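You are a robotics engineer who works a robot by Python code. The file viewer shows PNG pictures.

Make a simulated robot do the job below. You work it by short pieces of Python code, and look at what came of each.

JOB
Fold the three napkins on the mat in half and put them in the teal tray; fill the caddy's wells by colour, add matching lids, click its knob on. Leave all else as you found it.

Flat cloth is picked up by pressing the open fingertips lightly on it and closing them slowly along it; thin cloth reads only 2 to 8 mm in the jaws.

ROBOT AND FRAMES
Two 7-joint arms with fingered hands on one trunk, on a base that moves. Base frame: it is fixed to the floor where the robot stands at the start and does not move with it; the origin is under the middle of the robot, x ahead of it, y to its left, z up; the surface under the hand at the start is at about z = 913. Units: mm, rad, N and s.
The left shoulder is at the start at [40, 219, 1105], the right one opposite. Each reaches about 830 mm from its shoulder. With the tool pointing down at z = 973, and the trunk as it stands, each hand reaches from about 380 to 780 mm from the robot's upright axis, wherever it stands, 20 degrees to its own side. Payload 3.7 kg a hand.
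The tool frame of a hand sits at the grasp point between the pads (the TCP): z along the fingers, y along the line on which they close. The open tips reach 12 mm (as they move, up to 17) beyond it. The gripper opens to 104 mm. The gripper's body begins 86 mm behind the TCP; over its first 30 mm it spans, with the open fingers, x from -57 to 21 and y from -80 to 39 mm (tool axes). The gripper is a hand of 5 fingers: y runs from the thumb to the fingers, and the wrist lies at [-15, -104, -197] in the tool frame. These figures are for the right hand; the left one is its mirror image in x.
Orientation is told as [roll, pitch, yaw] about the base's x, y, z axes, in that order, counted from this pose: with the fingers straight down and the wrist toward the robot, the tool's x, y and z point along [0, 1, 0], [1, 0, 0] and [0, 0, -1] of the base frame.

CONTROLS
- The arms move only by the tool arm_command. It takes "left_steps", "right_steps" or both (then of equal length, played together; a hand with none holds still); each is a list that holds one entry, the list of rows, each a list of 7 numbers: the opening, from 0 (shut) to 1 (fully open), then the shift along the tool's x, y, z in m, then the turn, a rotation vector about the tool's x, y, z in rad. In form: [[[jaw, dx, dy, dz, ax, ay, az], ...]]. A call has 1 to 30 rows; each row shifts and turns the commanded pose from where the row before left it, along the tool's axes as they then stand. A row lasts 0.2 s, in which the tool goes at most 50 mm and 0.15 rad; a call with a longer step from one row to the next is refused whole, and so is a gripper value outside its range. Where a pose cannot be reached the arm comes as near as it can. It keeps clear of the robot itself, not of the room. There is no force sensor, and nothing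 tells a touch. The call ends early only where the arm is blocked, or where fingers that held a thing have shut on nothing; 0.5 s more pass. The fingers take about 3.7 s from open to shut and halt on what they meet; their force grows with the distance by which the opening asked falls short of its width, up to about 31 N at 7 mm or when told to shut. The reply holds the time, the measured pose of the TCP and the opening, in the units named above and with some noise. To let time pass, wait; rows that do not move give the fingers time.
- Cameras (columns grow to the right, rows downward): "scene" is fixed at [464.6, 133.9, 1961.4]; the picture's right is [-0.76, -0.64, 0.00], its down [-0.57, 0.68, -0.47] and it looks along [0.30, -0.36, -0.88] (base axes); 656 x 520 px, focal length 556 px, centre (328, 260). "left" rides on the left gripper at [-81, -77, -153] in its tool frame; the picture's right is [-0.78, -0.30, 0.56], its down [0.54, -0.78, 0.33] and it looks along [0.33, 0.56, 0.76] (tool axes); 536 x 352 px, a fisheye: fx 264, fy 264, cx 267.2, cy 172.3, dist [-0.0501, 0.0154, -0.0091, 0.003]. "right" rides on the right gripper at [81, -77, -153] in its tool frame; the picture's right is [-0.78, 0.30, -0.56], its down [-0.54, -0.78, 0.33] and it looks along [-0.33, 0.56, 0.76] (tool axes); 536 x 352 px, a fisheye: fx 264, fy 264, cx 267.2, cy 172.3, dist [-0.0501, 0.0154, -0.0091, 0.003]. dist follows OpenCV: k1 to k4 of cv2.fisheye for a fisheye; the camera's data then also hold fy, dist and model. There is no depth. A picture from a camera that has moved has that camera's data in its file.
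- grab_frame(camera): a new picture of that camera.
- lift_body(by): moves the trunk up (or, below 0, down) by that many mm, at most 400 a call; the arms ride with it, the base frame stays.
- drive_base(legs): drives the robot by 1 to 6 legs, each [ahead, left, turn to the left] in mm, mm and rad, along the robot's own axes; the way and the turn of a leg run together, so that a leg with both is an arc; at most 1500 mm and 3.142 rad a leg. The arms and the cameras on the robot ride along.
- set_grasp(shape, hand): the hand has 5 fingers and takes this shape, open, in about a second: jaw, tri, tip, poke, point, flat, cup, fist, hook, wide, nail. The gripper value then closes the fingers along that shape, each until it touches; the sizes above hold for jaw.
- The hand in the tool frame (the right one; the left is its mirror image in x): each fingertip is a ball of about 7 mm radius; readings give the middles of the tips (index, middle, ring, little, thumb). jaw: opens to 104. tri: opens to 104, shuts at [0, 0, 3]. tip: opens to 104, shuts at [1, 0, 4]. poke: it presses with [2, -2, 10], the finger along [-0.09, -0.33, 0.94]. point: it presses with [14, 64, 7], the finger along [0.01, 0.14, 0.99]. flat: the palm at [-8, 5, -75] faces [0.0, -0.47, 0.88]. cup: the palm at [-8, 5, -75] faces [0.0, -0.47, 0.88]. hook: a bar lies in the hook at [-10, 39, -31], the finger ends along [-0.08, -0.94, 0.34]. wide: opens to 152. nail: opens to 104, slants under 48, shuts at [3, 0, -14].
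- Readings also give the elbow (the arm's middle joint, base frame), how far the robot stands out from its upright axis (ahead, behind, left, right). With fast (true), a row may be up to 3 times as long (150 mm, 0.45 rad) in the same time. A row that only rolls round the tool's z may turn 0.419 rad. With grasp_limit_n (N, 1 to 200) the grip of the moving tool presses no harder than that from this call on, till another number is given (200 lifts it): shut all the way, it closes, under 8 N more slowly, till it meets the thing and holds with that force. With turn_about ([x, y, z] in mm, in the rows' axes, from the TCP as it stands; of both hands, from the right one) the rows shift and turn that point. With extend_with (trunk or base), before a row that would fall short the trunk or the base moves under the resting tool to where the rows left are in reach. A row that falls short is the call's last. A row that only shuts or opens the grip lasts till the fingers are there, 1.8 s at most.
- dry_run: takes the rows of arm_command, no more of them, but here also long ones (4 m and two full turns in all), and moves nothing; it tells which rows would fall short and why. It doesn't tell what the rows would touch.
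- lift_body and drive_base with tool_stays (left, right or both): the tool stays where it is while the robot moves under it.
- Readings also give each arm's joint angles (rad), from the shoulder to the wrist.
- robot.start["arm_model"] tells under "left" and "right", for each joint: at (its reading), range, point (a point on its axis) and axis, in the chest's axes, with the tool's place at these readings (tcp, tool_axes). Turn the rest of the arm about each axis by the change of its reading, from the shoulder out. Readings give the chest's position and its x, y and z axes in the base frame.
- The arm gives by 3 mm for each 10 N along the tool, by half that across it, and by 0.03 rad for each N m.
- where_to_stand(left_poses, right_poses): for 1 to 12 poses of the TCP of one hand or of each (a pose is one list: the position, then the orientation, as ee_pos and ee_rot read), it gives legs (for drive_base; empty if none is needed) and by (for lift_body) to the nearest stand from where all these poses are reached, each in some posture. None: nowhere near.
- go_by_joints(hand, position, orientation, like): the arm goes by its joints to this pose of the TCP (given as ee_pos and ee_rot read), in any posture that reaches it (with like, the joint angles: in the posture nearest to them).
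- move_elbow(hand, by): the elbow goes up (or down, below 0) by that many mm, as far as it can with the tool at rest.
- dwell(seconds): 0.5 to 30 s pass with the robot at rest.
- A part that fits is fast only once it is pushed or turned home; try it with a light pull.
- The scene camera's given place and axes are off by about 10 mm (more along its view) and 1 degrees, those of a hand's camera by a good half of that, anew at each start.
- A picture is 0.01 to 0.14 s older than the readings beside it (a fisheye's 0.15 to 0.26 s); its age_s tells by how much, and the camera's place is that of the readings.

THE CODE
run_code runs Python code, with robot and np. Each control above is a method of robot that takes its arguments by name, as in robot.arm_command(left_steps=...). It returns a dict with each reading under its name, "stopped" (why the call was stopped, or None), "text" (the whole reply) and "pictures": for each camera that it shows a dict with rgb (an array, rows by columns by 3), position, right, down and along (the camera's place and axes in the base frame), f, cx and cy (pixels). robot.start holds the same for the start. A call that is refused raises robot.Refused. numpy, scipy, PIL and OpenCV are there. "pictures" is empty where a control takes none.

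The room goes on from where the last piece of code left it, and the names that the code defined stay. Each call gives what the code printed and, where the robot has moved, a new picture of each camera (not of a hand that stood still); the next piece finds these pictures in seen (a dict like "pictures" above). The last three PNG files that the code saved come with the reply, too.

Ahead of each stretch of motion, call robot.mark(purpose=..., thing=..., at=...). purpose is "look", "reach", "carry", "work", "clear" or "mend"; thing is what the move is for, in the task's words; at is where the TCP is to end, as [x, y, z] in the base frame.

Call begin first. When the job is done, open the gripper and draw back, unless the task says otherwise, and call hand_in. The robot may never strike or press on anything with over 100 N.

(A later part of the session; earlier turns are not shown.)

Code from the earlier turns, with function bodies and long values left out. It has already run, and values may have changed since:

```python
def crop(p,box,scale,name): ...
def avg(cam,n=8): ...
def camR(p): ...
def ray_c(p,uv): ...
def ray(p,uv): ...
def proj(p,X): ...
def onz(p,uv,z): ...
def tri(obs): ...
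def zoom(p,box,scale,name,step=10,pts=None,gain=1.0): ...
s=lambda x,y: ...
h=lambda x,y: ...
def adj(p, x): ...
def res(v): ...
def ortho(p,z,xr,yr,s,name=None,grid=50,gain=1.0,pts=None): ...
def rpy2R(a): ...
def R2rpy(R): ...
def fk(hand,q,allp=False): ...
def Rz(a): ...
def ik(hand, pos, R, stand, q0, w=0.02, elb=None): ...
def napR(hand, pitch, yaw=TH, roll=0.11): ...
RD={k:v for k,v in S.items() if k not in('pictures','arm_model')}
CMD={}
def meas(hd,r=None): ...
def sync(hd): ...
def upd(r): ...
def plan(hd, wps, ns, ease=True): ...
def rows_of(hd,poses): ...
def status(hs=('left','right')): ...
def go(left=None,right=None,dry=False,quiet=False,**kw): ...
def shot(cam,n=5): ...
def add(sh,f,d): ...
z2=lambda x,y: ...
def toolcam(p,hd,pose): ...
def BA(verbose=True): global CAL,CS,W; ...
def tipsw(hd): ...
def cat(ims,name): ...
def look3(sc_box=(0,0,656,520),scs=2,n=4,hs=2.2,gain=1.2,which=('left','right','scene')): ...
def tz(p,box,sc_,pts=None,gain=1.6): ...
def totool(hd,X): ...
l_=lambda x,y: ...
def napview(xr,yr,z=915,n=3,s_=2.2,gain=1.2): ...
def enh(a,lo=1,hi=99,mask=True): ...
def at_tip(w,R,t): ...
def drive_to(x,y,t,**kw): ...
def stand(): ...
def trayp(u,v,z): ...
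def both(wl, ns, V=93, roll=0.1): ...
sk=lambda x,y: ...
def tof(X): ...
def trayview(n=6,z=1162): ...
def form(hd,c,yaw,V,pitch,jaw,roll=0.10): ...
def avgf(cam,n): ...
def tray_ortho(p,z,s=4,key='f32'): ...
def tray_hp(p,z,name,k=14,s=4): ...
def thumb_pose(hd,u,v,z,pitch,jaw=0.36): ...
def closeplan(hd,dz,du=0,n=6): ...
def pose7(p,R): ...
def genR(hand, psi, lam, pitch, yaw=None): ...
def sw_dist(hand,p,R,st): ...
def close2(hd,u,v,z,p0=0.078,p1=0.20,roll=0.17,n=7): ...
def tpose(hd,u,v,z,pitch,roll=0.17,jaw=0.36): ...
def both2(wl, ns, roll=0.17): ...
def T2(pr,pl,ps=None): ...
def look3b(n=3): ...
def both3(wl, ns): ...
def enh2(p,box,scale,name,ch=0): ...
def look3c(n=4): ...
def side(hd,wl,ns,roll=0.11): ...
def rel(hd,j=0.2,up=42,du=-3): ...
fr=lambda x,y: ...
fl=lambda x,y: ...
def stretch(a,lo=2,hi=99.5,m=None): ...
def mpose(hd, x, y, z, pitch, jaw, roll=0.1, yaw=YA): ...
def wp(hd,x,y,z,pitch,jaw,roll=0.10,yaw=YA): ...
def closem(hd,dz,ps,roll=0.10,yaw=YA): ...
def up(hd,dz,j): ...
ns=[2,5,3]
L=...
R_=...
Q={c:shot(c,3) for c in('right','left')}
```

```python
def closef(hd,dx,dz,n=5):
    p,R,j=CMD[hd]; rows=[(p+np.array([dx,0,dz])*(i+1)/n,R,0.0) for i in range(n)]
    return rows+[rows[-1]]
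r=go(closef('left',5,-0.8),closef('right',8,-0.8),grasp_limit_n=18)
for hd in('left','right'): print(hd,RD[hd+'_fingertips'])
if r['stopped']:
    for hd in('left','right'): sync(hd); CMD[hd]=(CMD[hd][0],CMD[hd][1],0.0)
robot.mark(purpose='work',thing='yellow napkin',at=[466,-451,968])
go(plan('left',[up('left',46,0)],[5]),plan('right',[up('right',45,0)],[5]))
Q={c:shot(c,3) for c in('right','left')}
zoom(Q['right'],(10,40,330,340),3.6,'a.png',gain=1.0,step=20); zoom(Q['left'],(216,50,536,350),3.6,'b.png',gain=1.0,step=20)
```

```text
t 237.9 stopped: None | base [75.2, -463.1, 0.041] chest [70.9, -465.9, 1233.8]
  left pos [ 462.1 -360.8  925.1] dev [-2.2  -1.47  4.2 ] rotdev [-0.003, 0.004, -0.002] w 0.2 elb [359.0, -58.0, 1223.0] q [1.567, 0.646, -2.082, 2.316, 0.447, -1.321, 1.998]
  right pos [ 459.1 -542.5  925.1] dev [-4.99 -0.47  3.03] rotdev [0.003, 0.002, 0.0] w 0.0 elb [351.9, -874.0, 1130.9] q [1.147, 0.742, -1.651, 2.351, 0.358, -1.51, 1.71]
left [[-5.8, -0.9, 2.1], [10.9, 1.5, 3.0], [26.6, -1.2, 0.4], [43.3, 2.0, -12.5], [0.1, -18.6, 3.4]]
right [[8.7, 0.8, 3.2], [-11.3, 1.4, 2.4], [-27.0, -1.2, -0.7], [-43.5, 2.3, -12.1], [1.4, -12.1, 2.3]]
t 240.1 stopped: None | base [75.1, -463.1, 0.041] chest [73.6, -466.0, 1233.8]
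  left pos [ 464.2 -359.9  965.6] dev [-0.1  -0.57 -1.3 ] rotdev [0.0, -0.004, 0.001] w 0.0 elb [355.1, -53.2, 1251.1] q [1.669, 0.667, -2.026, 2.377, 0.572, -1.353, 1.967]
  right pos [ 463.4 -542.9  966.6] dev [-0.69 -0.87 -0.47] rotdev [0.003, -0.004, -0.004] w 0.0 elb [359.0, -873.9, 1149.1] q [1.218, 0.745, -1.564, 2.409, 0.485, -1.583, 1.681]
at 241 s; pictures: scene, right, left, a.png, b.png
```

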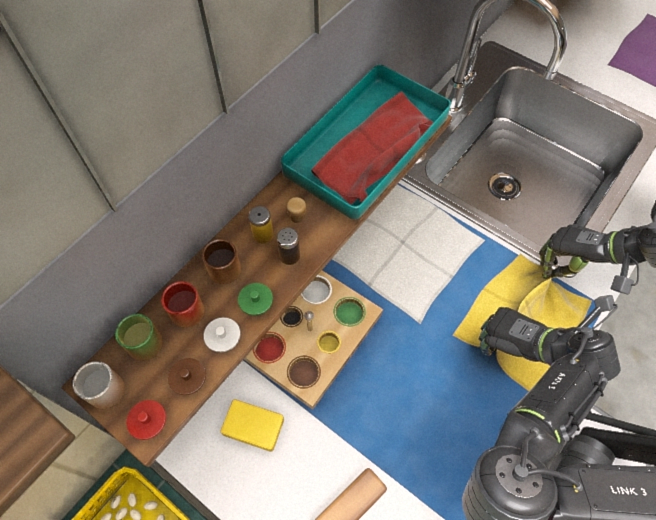

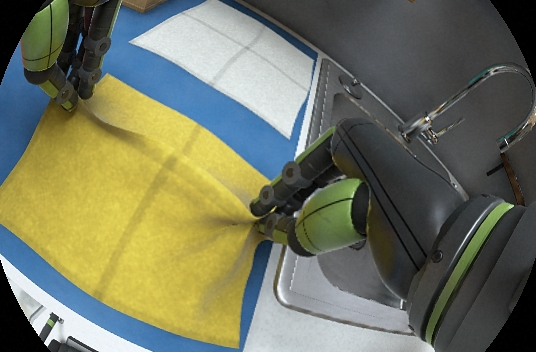

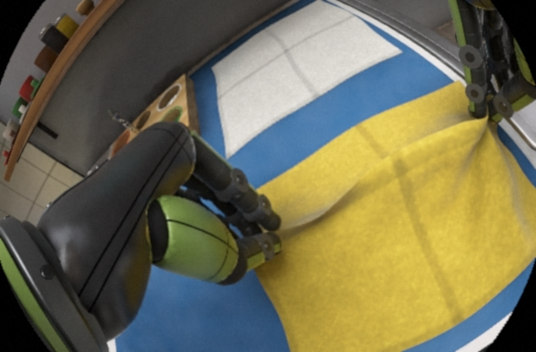

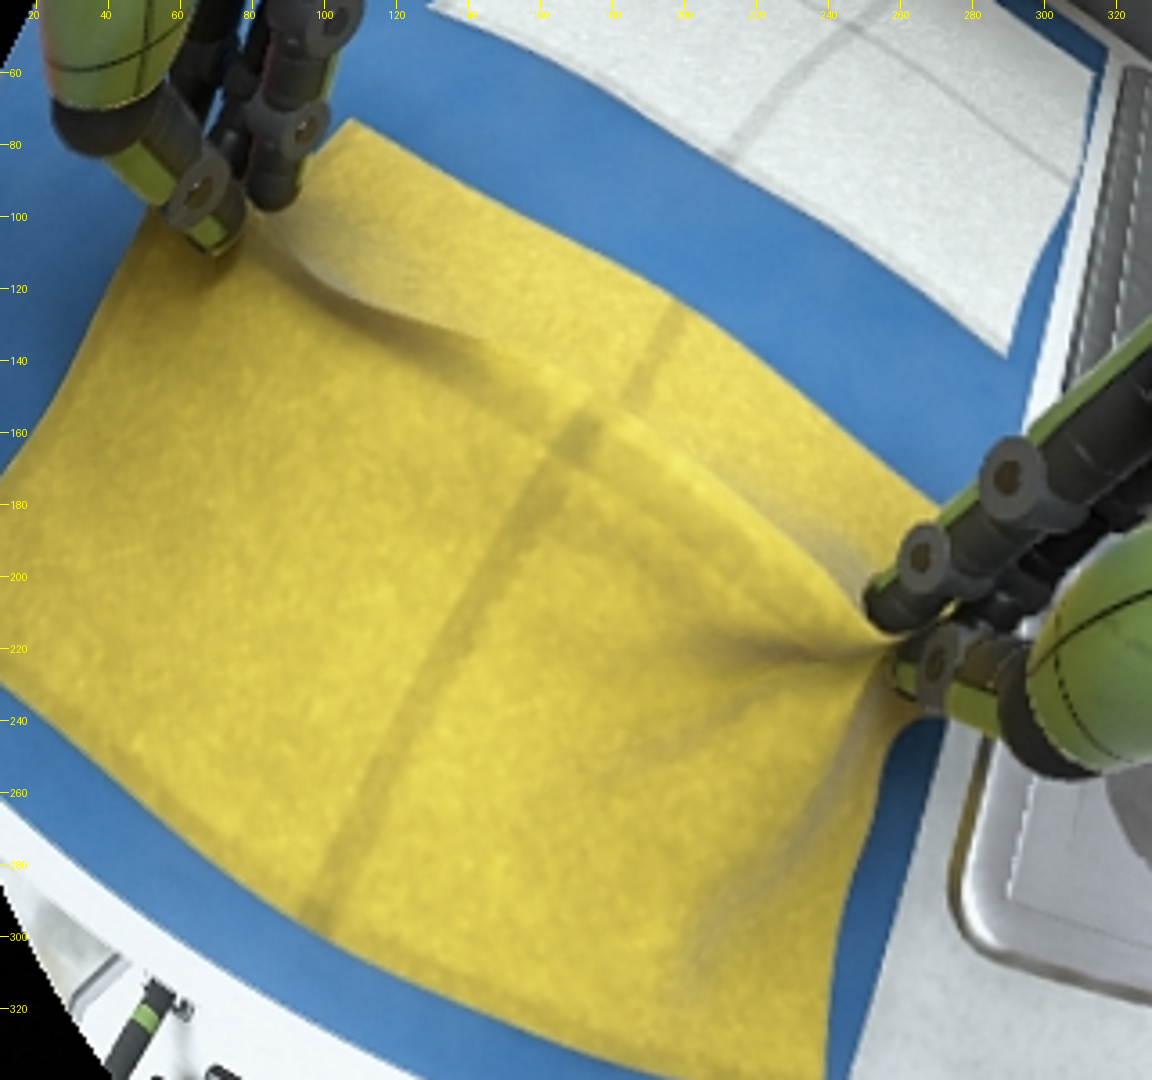

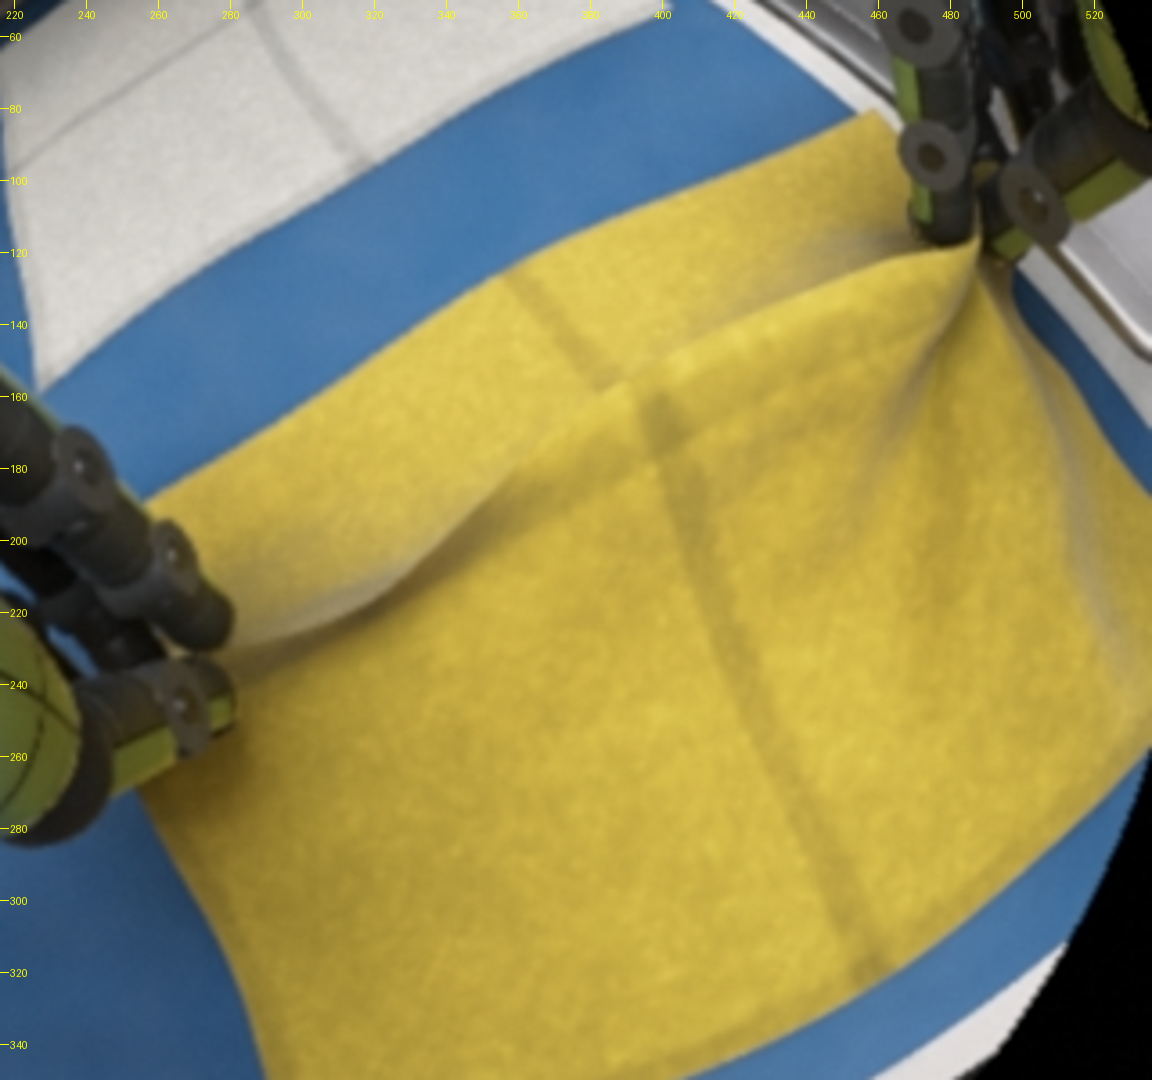

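```python
for hd in('left','right'): print(hd,RD[hd+'_fingertips'])
robot.mark(purpose='carry',thing='yellow napkin',at=trayp(-150,0,1270).tolist())
ns=[7,8,5]
def tp(hd,u,z,pitch,jaw=0.0,V=91.5,roll=0.10,v0=0): return (trayp(u,v0+(V if hd=='left' else -V),z),genR(hd,0,-roll,pitch),jaw)
L=plan('left',[wp('left',488,-357,1075,0.14,0),wp('left',610,-349,1210,0.28,0),tp('left',-150,1268,0.36)],ns)
R_=plan('right',[wp('right',490,-540,1075,0.14,0),wp('right',616,-532,1210,0.28,0),tp('right',-150,1268,0.36)],ns)
r=go(L,R_,dry=True)
if 'every row' in r['text']:
    go(L,R_)
    Q={c:shot(c,4) for c in('scene','right','left')}
    zoom(Q['right'],(0,60,330,352),3.6,'a.png',gain=1.0,step=20); zoom(Q['left'],(206,60,536,352),3.6,'b.png',gain=1.0,step=20)
    zoom(Q['scene'],(330,70,560,290),5,'c.png',gain=1.1,step=20)
```

```text
left [[-6.3, 0.3, 2.6], [10.1, -0.2, 3.4], [26.6, -1.2, 0.4], [43.3, 2.0, -12.5], [-0.1, -13.1, 2.7]]
right [[9.6, -2.1, 2.5], [-10.6, 2.0, 5.4], [-27.0, -1.2, -0.7], [-43.5, 2.3, -12.1], [-0.9, -9.3, 2.7]]
left 20 rows, max step 27.4 0.021
right 20 rows, max step 27.8 0.021
every row is in reach
left fingertips at the last pose, as now bent (base frame): [[695.0, -351.0, 1266.0], [695.0, -335.0, 1264.0], [693.0, -318.0, 1264.0], [691.0, -301.0, 1276.0], [683.0, -346.0, 1260.0]]
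right fingertips at the last pose, as now bent (base frame): [[701.0, -519.0, 1265.0], [706.0, -538.0, 1263.0], [704.0, -556.0, 1265.0], [704.0, -573.0, 1276.0], [695.0, -530.0, 1262.0]]
t 245.2 stopped: None | base [75.2, -463.1, 0.041] chest [75.3, -465.6, 1233.3]
  left pos [ 694.1 -345.1 1268.1] dev [-1.66 -0.19  0.1 ] rotdev [-0.001, -0.003, 0.0] w 0.0 elb [342.9, -89.0, 1370.0] q [2.086, 0.541, -1.721, 1.559, 1.152, -1.112, 1.19]
  right pos [ 702.9 -528.9 1267.5] dev [-0.82 -1.16 -0.5 ] rotdev [-0.002, 0.001, -0.0] w 0.0 elb [407.9, -805.1, 1290.0] q [1.744, 0.492, -1.223, 1.543, 0.901, -1.386, 1.014]
at 246 s; pictures: scene, right, left, a.png, b.png, c.png
```

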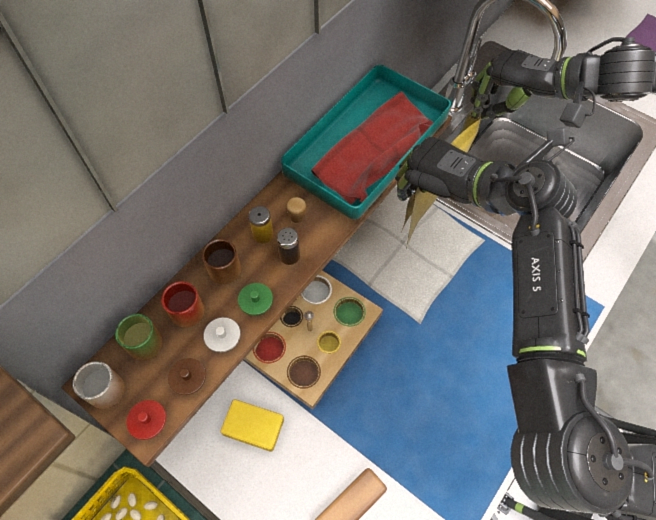

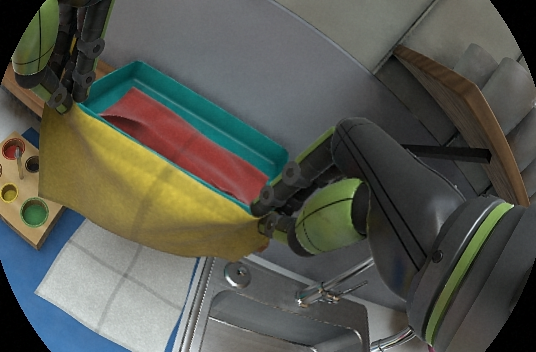

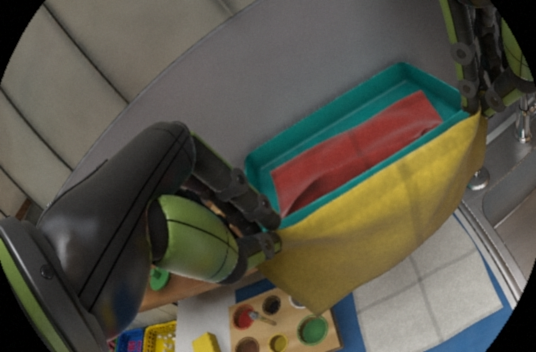

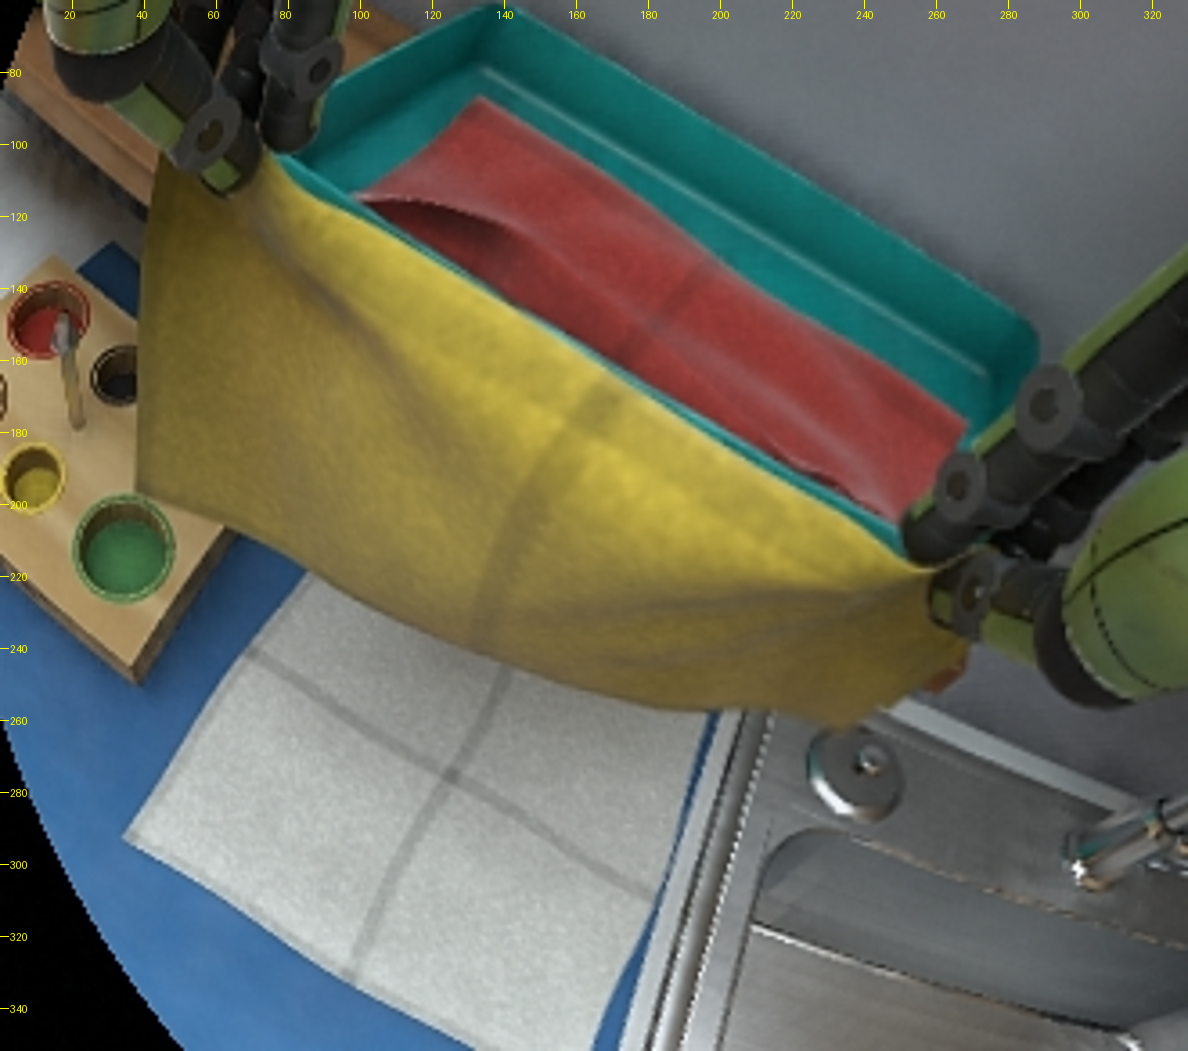

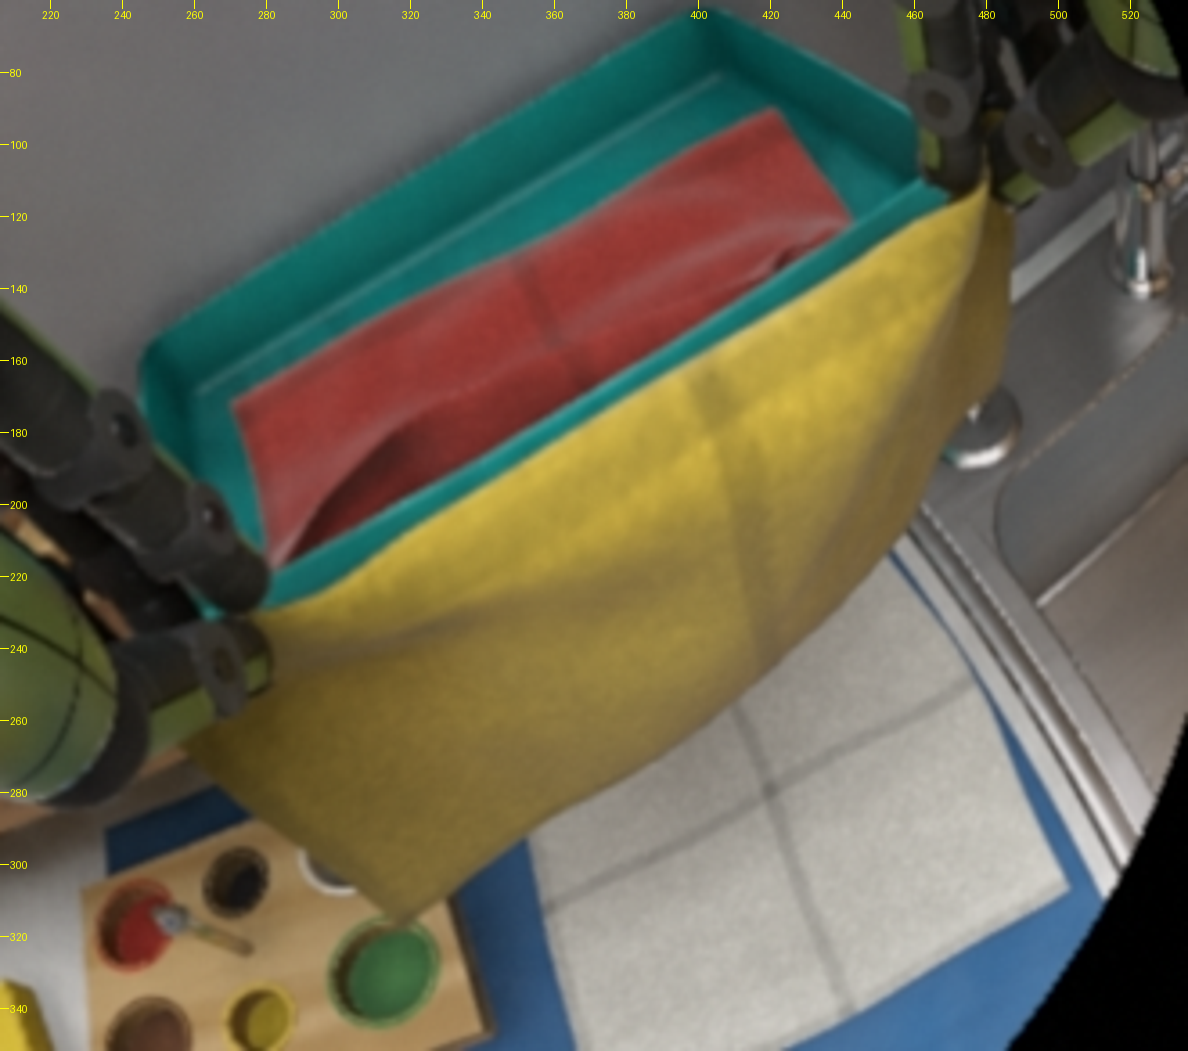

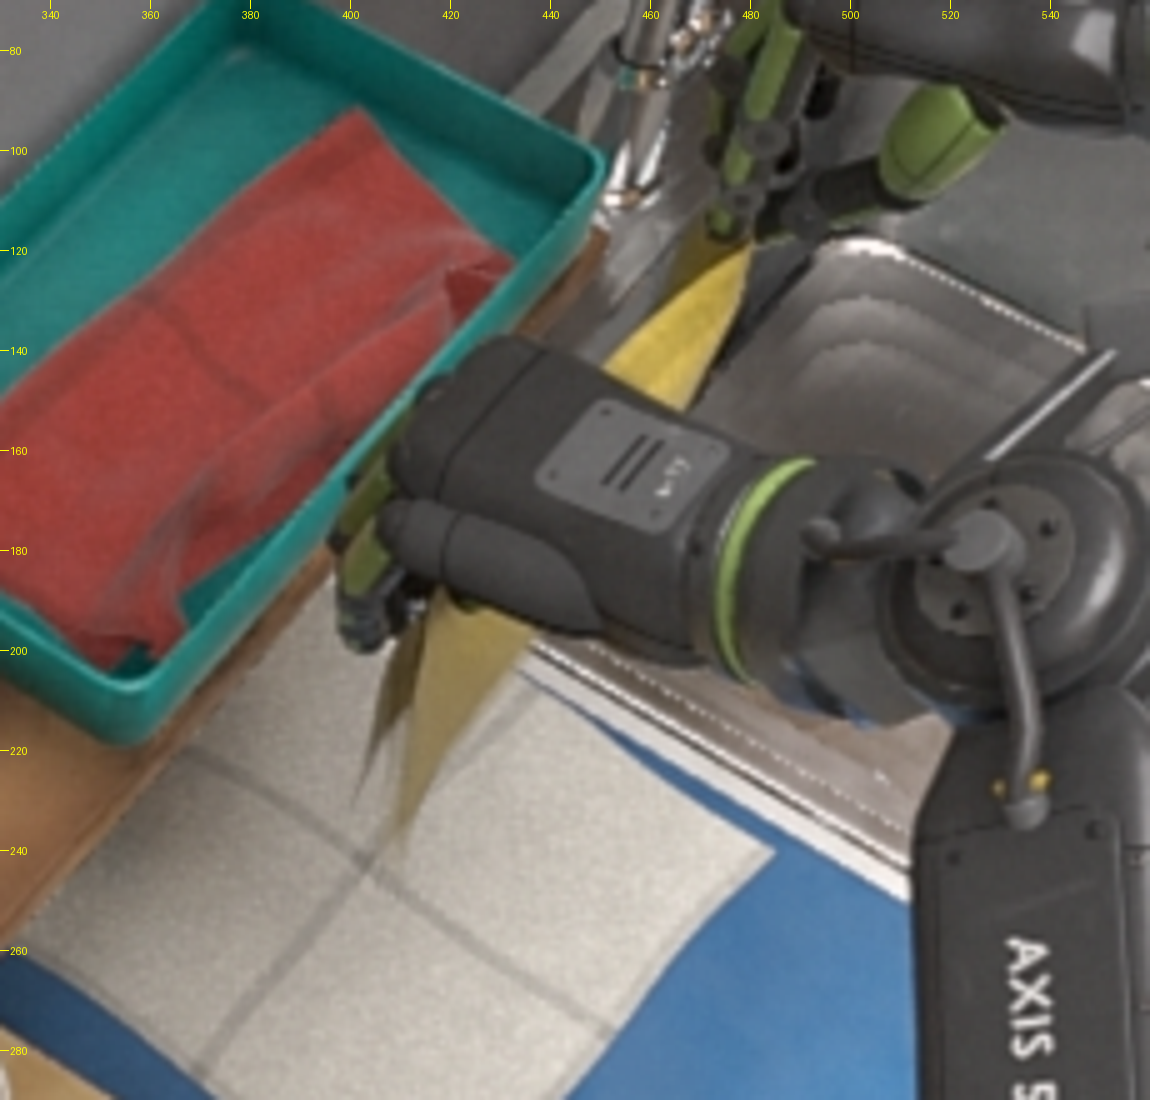

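```python
for nm,a,b,c in(('NL',(37.8,196),(318,316.5),(409.5,239.5)),('Nmid',(132,240),(419,246),None),('apex',(171,164),(398,161),None),('cross',(167,172.5),(402,168),None),('NR',(234,262.5),(470,182),None)):
    X=T2(a,b,c); print(nm,tof(X[0]),X[1])
o,d=ray(Q['scene'],(401,231))
for z in(1140,1150,1160,1170): print(z,tof(o+d*(z-o[2])/d[2]))
```

```text
NL [-173.82  114.3  1138.52] [array([ 0.7, -1.8]), array([ 0.2, -3.6]), array([2.2, 2.7])]
Nmid [-159.66   -5.29 1147.68] [array([-0.6,  0.6]), array([-0.2, -0.9])]
apex [-149.36  -10.33 1257.07] [array([-1.3,  1.5]), array([-0.7, -2.1])]
cross [-151.91  -10.78 1250.88] [array([-0.7,  0.9]), array([-0.4, -1.2])]
NR [ -49.62 -159.53 1024.03] [array([-4.8,  2.8]), array([ 0.2, -6. ])]
1140 [-147.53  107.72 1140.  ]
1150 [-149.99  113.59 1150.  ]
1160 [-152.45  119.45 1160.  ]
1170 [-154.92  125.32 1170.  ]
at 246 s; pictures: none, as the robot has not moved
```

```python
robot.mark(purpose='carry',thing='yellow napkin',at=trayp(-42,0,1196).tolist())
ns=[5,7,6]
W_=[(-108,1334,0.5),(10,1332,0.68),(62,1303,0.8)]
L=plan('left',[tp('left',*w,v0=2) for w in W_],ns); R_=plan('right',[tp('right',*w,v0=2) for w in W_],ns)
r=go(L,R_,dry=True)
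if 'every row' in r['text']:
    go(L,R_); Q=look3b()
```

```text
left 18 rows, max step 21.9 0.037
right 18 rows, max step 21.9 0.037
every row is in reach
left fingertips at the last pose, as now bent (base frame): [[908.0, -341.0, 1303.0], [908.0, -323.0, 1301.0], [907.0, -307.0, 1300.0], [900.0, -290.0, 1310.0], [899.0, -335.0, 1292.0]]
right fingertips at the last pose, as now bent (base frame): [[914.0, -507.0, 1300.0], [920.0, -527.0, 1300.0], [917.0, -544.0, 1301.0], [912.0, -562.0, 1310.0], [910.0, -518.0, 1295.0]]
t 250.6 stopped: None | base [75.2, -463.1, 0.041] chest [76.7, -465.4, 1233.4]
  left pos [ 908.9 -334.5 1304.3] dev [ 1.42 -0.81  1.3 ] rotdev [0.001, 0.0, -0.003] w 0.0 elb [410.9, -235.8, 1309.8] q [1.82, 0.052, -1.684, 0.41, 1.007, -0.415, 0.815]
  right pos [ 917.6 -517.4 1303.4] dev [ 2.17 -0.88  0.4 ] rotdev [-0.001, -0.003, -0.003] w 0.0 elb [430.0, -647.9, 1293.9] q [1.738, -0.012, -1.216, 0.335, 0.686, -0.466, 0.653]
at 252 s; pictures: scene, right, left, a.png, b.png, c.png
```

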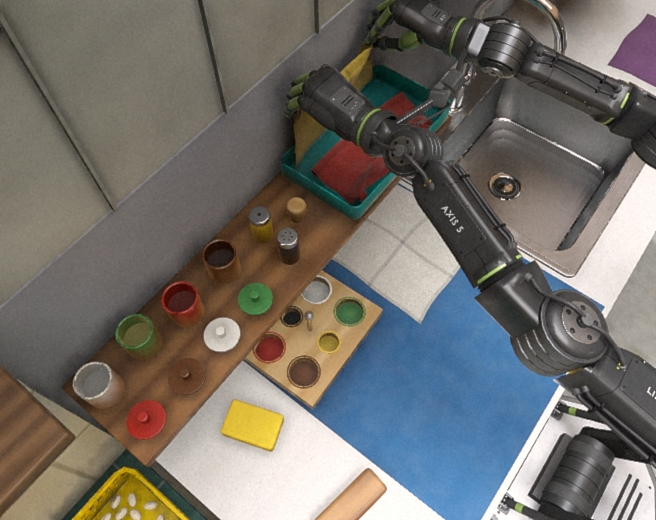

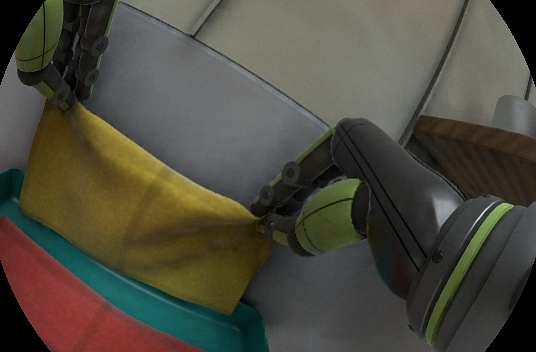

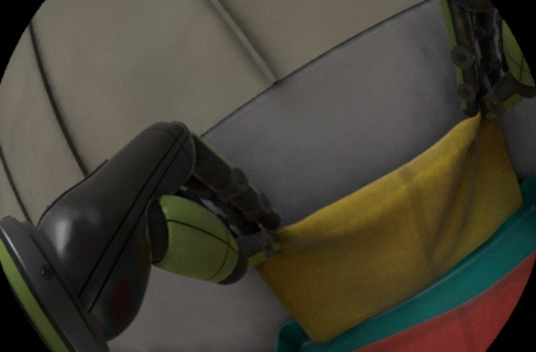

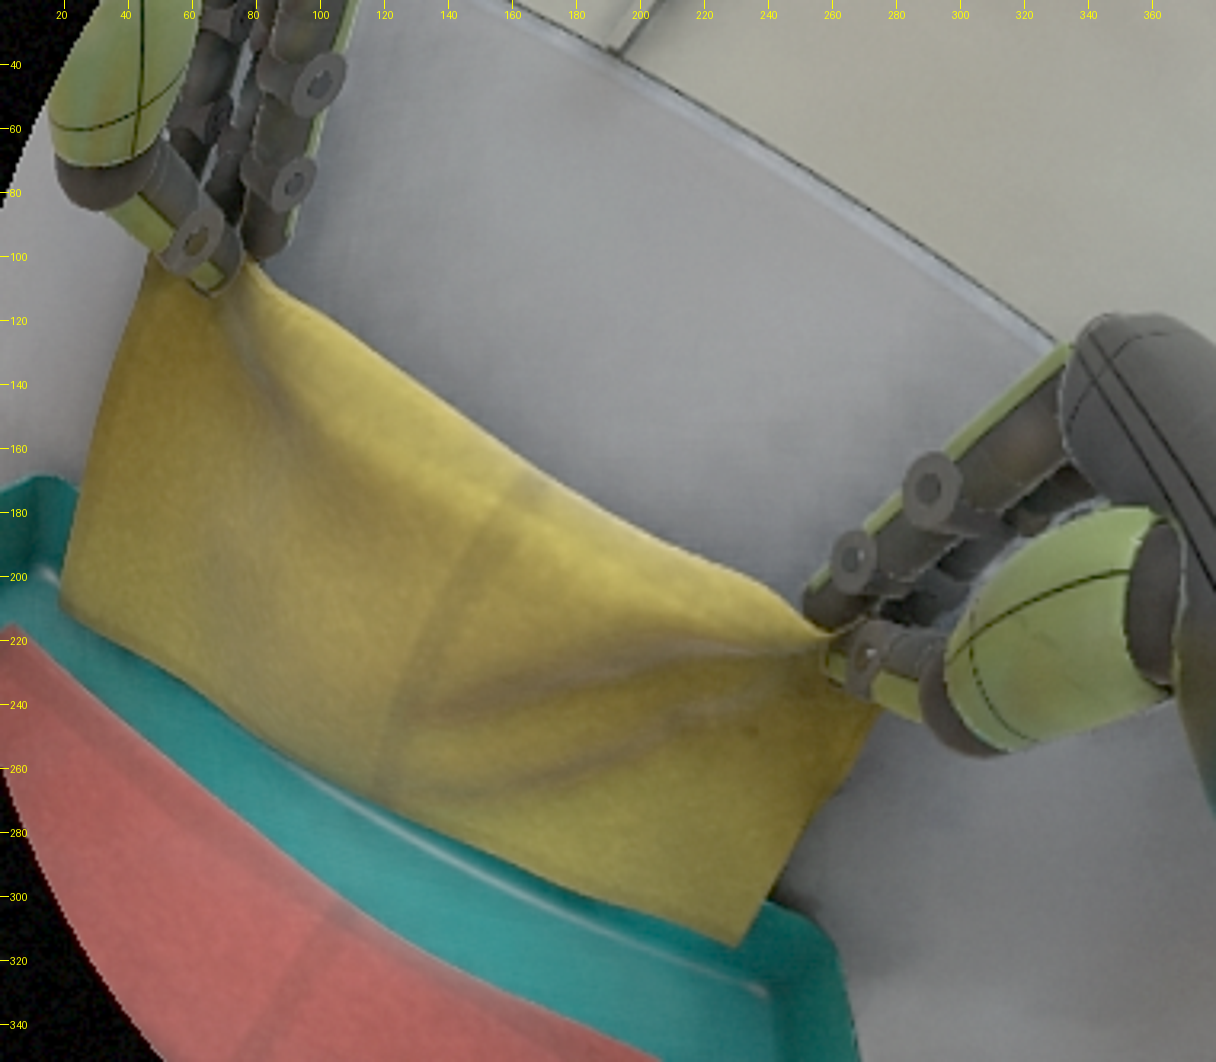

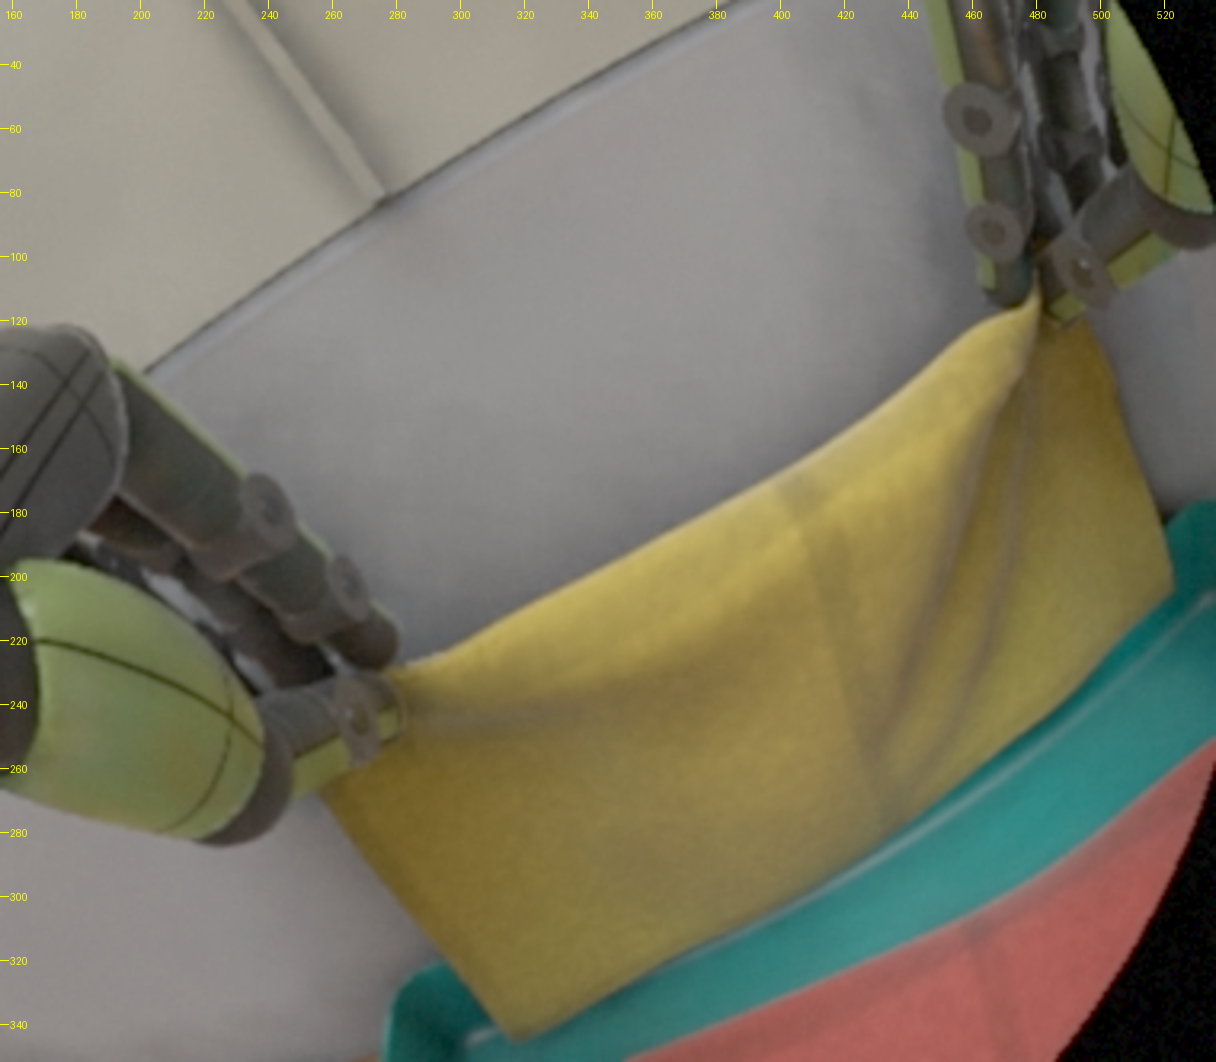

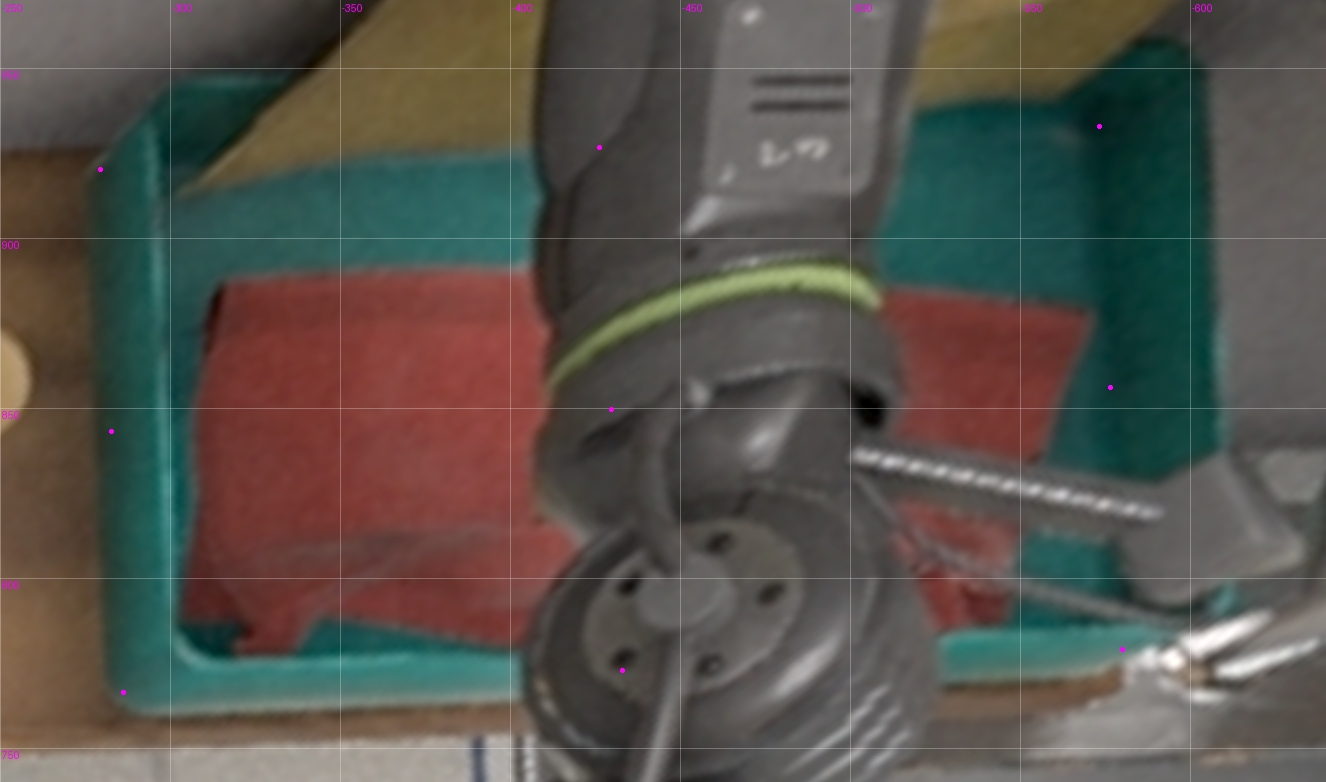

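```python
for nm,a,b in(('NL',(19.5,209),(318.5,345)),('Nmid',(117.5,272),(436,280)),('NR',(230,315.5),(522.5,204))):
    X=T2(a,b); print(nm,tof(X[0]),X[1])
```

```text
NL [  65.54  119.99 1167.3 ] [array([-2.1,  1.2]), array([ 0.6, -2.8])]
Nmid [  76.6    -4.74 1167.83] [array([-1.3,  1.2]), array([-0.1, -1.9])]
NR [  80.29 -126.17 1174.63] [array([-1.5,  1.6]), array([-0.4, -2.4])]
at 252 s; pictures: none, as the robot has not moved
```

```python
ns=[3,3,4,5,4]
W_=[(57,1290,0.78),(46,1276,0.73),(24,1253,0.6),(-8,1222,0.40),(-33,1201,0.24)]
L=plan('left',[tp('left',*w,v0=0) for w in W_],ns); R_=plan('right',[tp('right',w[0]+2,w[1]-2,w[2],v0=0) for w in W_],ns)
go(L,R_)
def look3y(n=4,g=1.15):
    Q={c:shot(c,n) for c in('scene','right','left')}
    zoom(Q['right'],(10,30,330,310),4.0,'a.png',gain=g,step=20); zoom(Q['left'],(216,40,536,320),4.0,'b.png',gain=g,step=20)
    ortho(Q['scene'],1166,(740,970),(-640,-250),3.4,'c.png',gain=1.2,pts=[trayp(u,v,0) for u in(-77,0,77) for v in(-147,0,147)])
    return Q
Q=look3y()
```

```text
t 260.4 stopped: None | base [75.2, -463.1, 0.041] chest [76.4, -465.7, 1234.2]
  left pos [ 811.7 -340.4 1201.1] dev [-0.95 -0.58  0.1 ] rotdev [-0.001, -0.006, -0.001] w 0.0 elb [401.1, -175.1, 1317.2] q [1.843, 0.246, -1.658, 0.843, 1.3, -0.951, 0.749]
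  right pos [ 822.1 -524.1 1199.4] dev [-0.51 -1.54  0.4 ] rotdev [0.001, 0.001, -0.002] w 0.0 elb [434.1, -712.9, 1275.3] q [1.676, 0.192, -1.222, 0.794, 0.962, -1.11, 0.641]
at 262 s; pictures: scene, right, left, a.png, b.png, c.png
```

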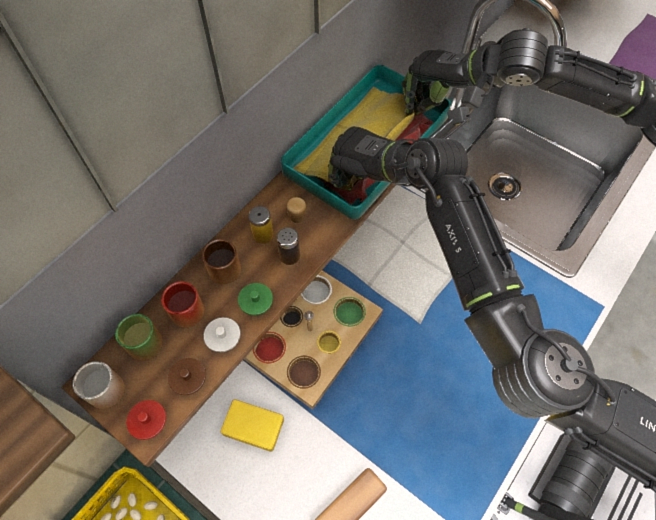

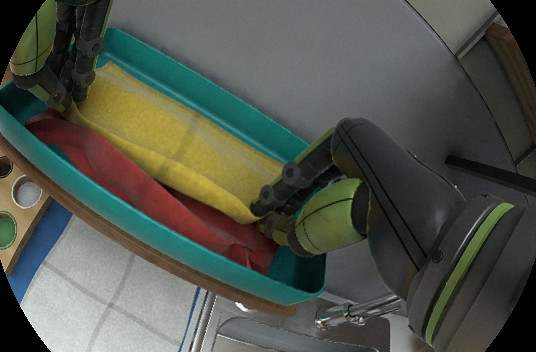

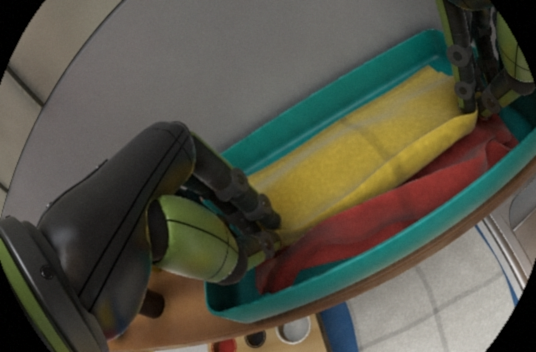

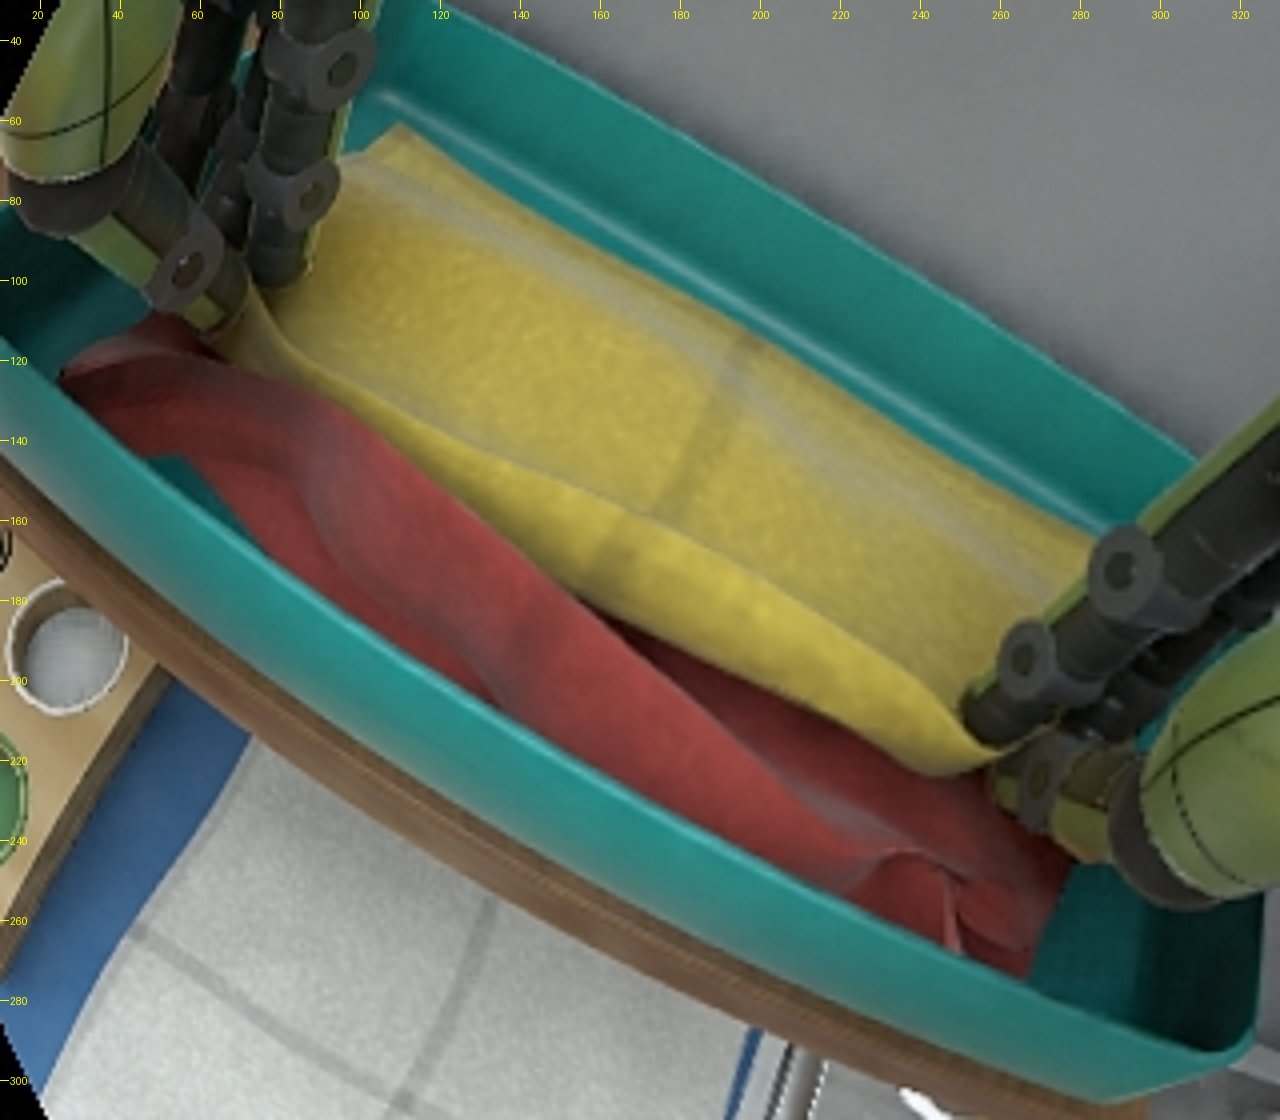

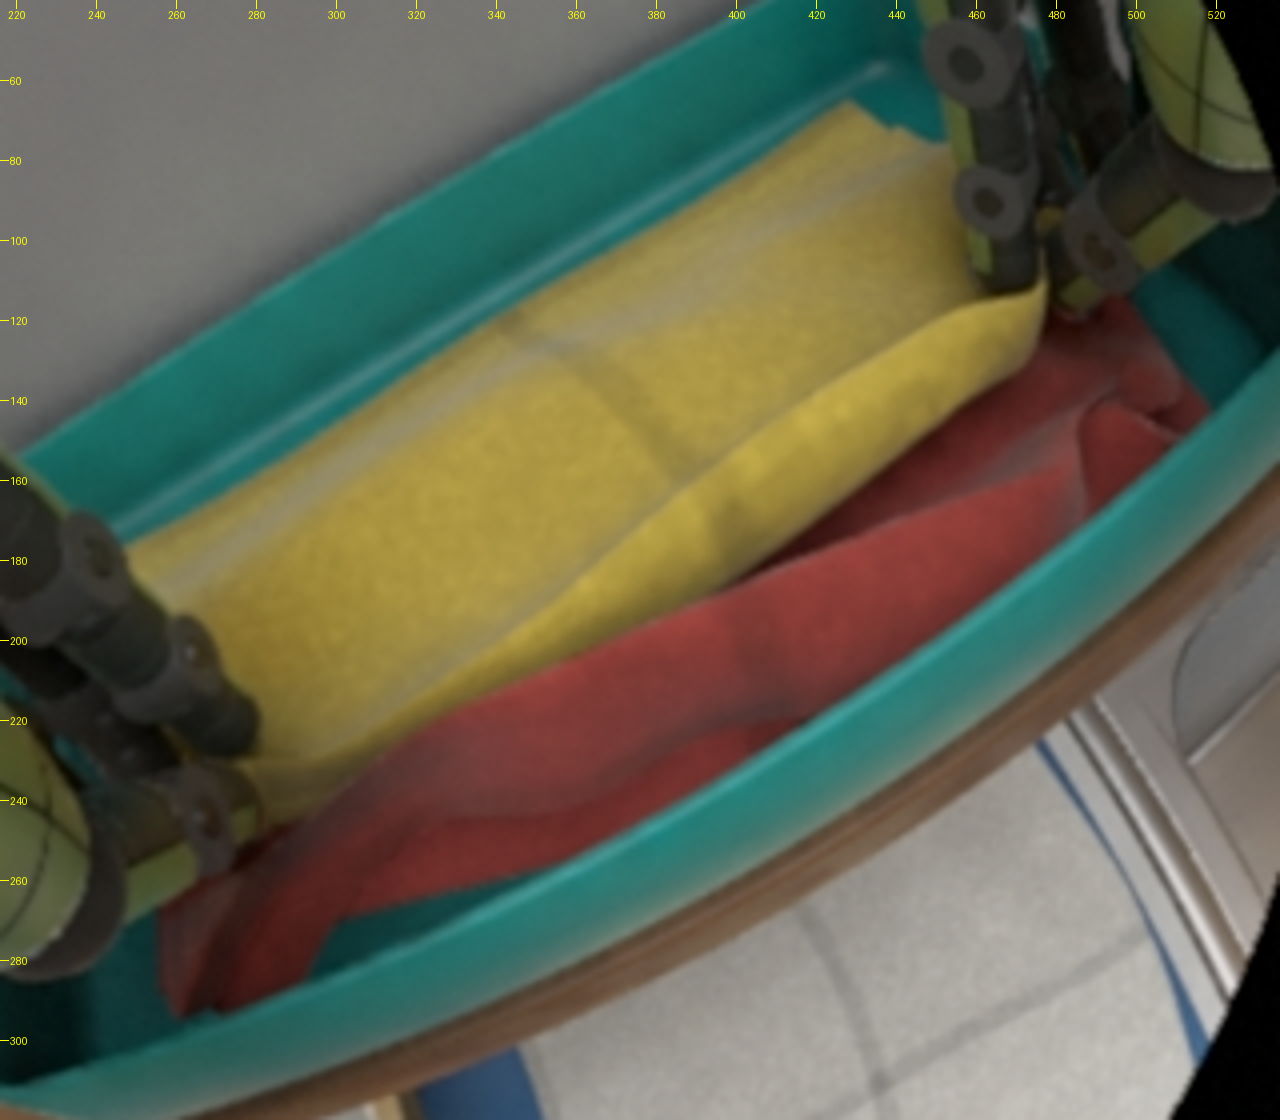

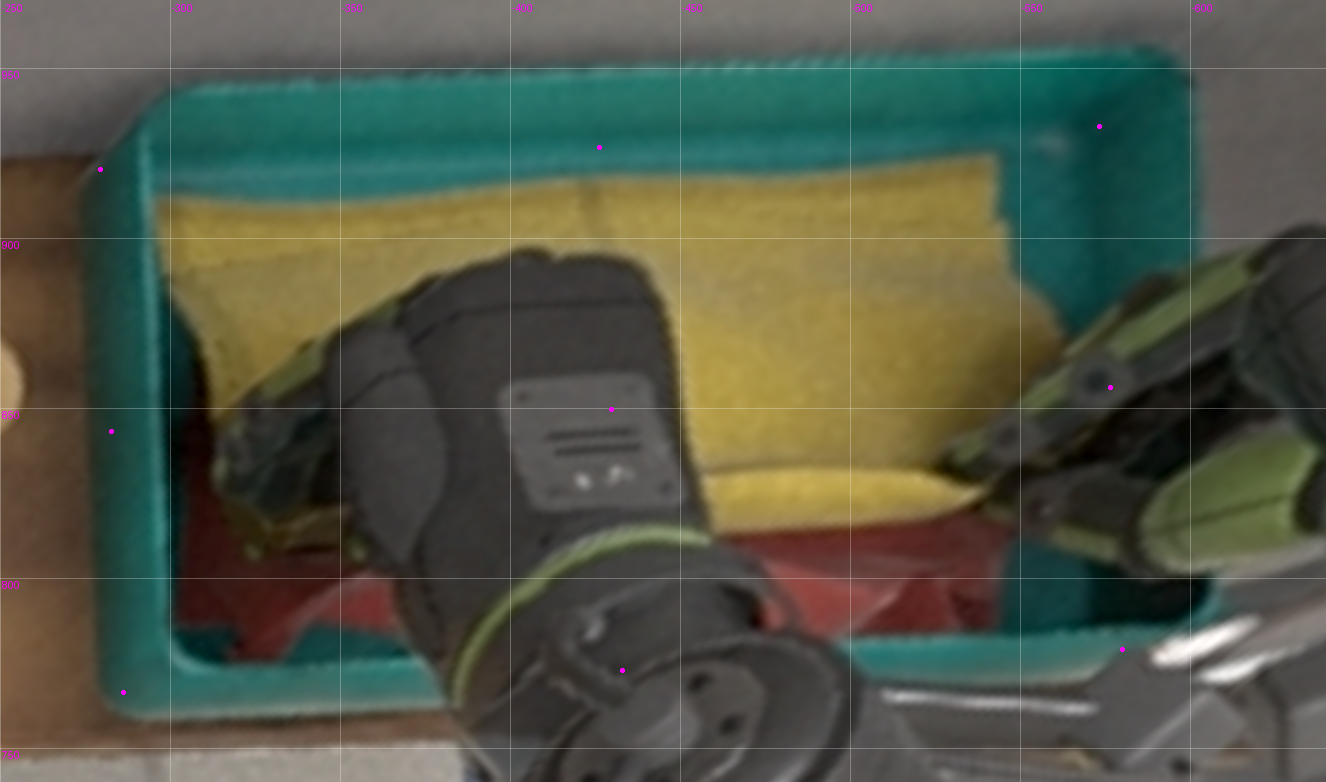

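```python
status()
```

```text
t 260.4 stopped: None | base [75.2, -463.1, 0.041] chest [76.4, -465.7, 1234.2]
  left pos [ 811.7 -340.4 1201.1] dev [-0.95 -0.58  0.1 ] rotdev [-0.001, -0.006, -0.001] w 0.0 elb [401.1, -175.1, 1317.2] q [1.843, 0.246, -1.658, 0.843, 1.3, -0.951, 0.749]
  right pos [ 822.1 -524.1 1199.4] dev [-0.51 -1.54  0.4 ] rotdev [0.001, 0.001, -0.002] w 0.0 elb [434.1, -712.9, 1275.3] q [1.676, 0.192, -1.222, 0.794, 0.962, -1.11, 0.641]
at 262 s; pictures: none, as the robot has not moved
```

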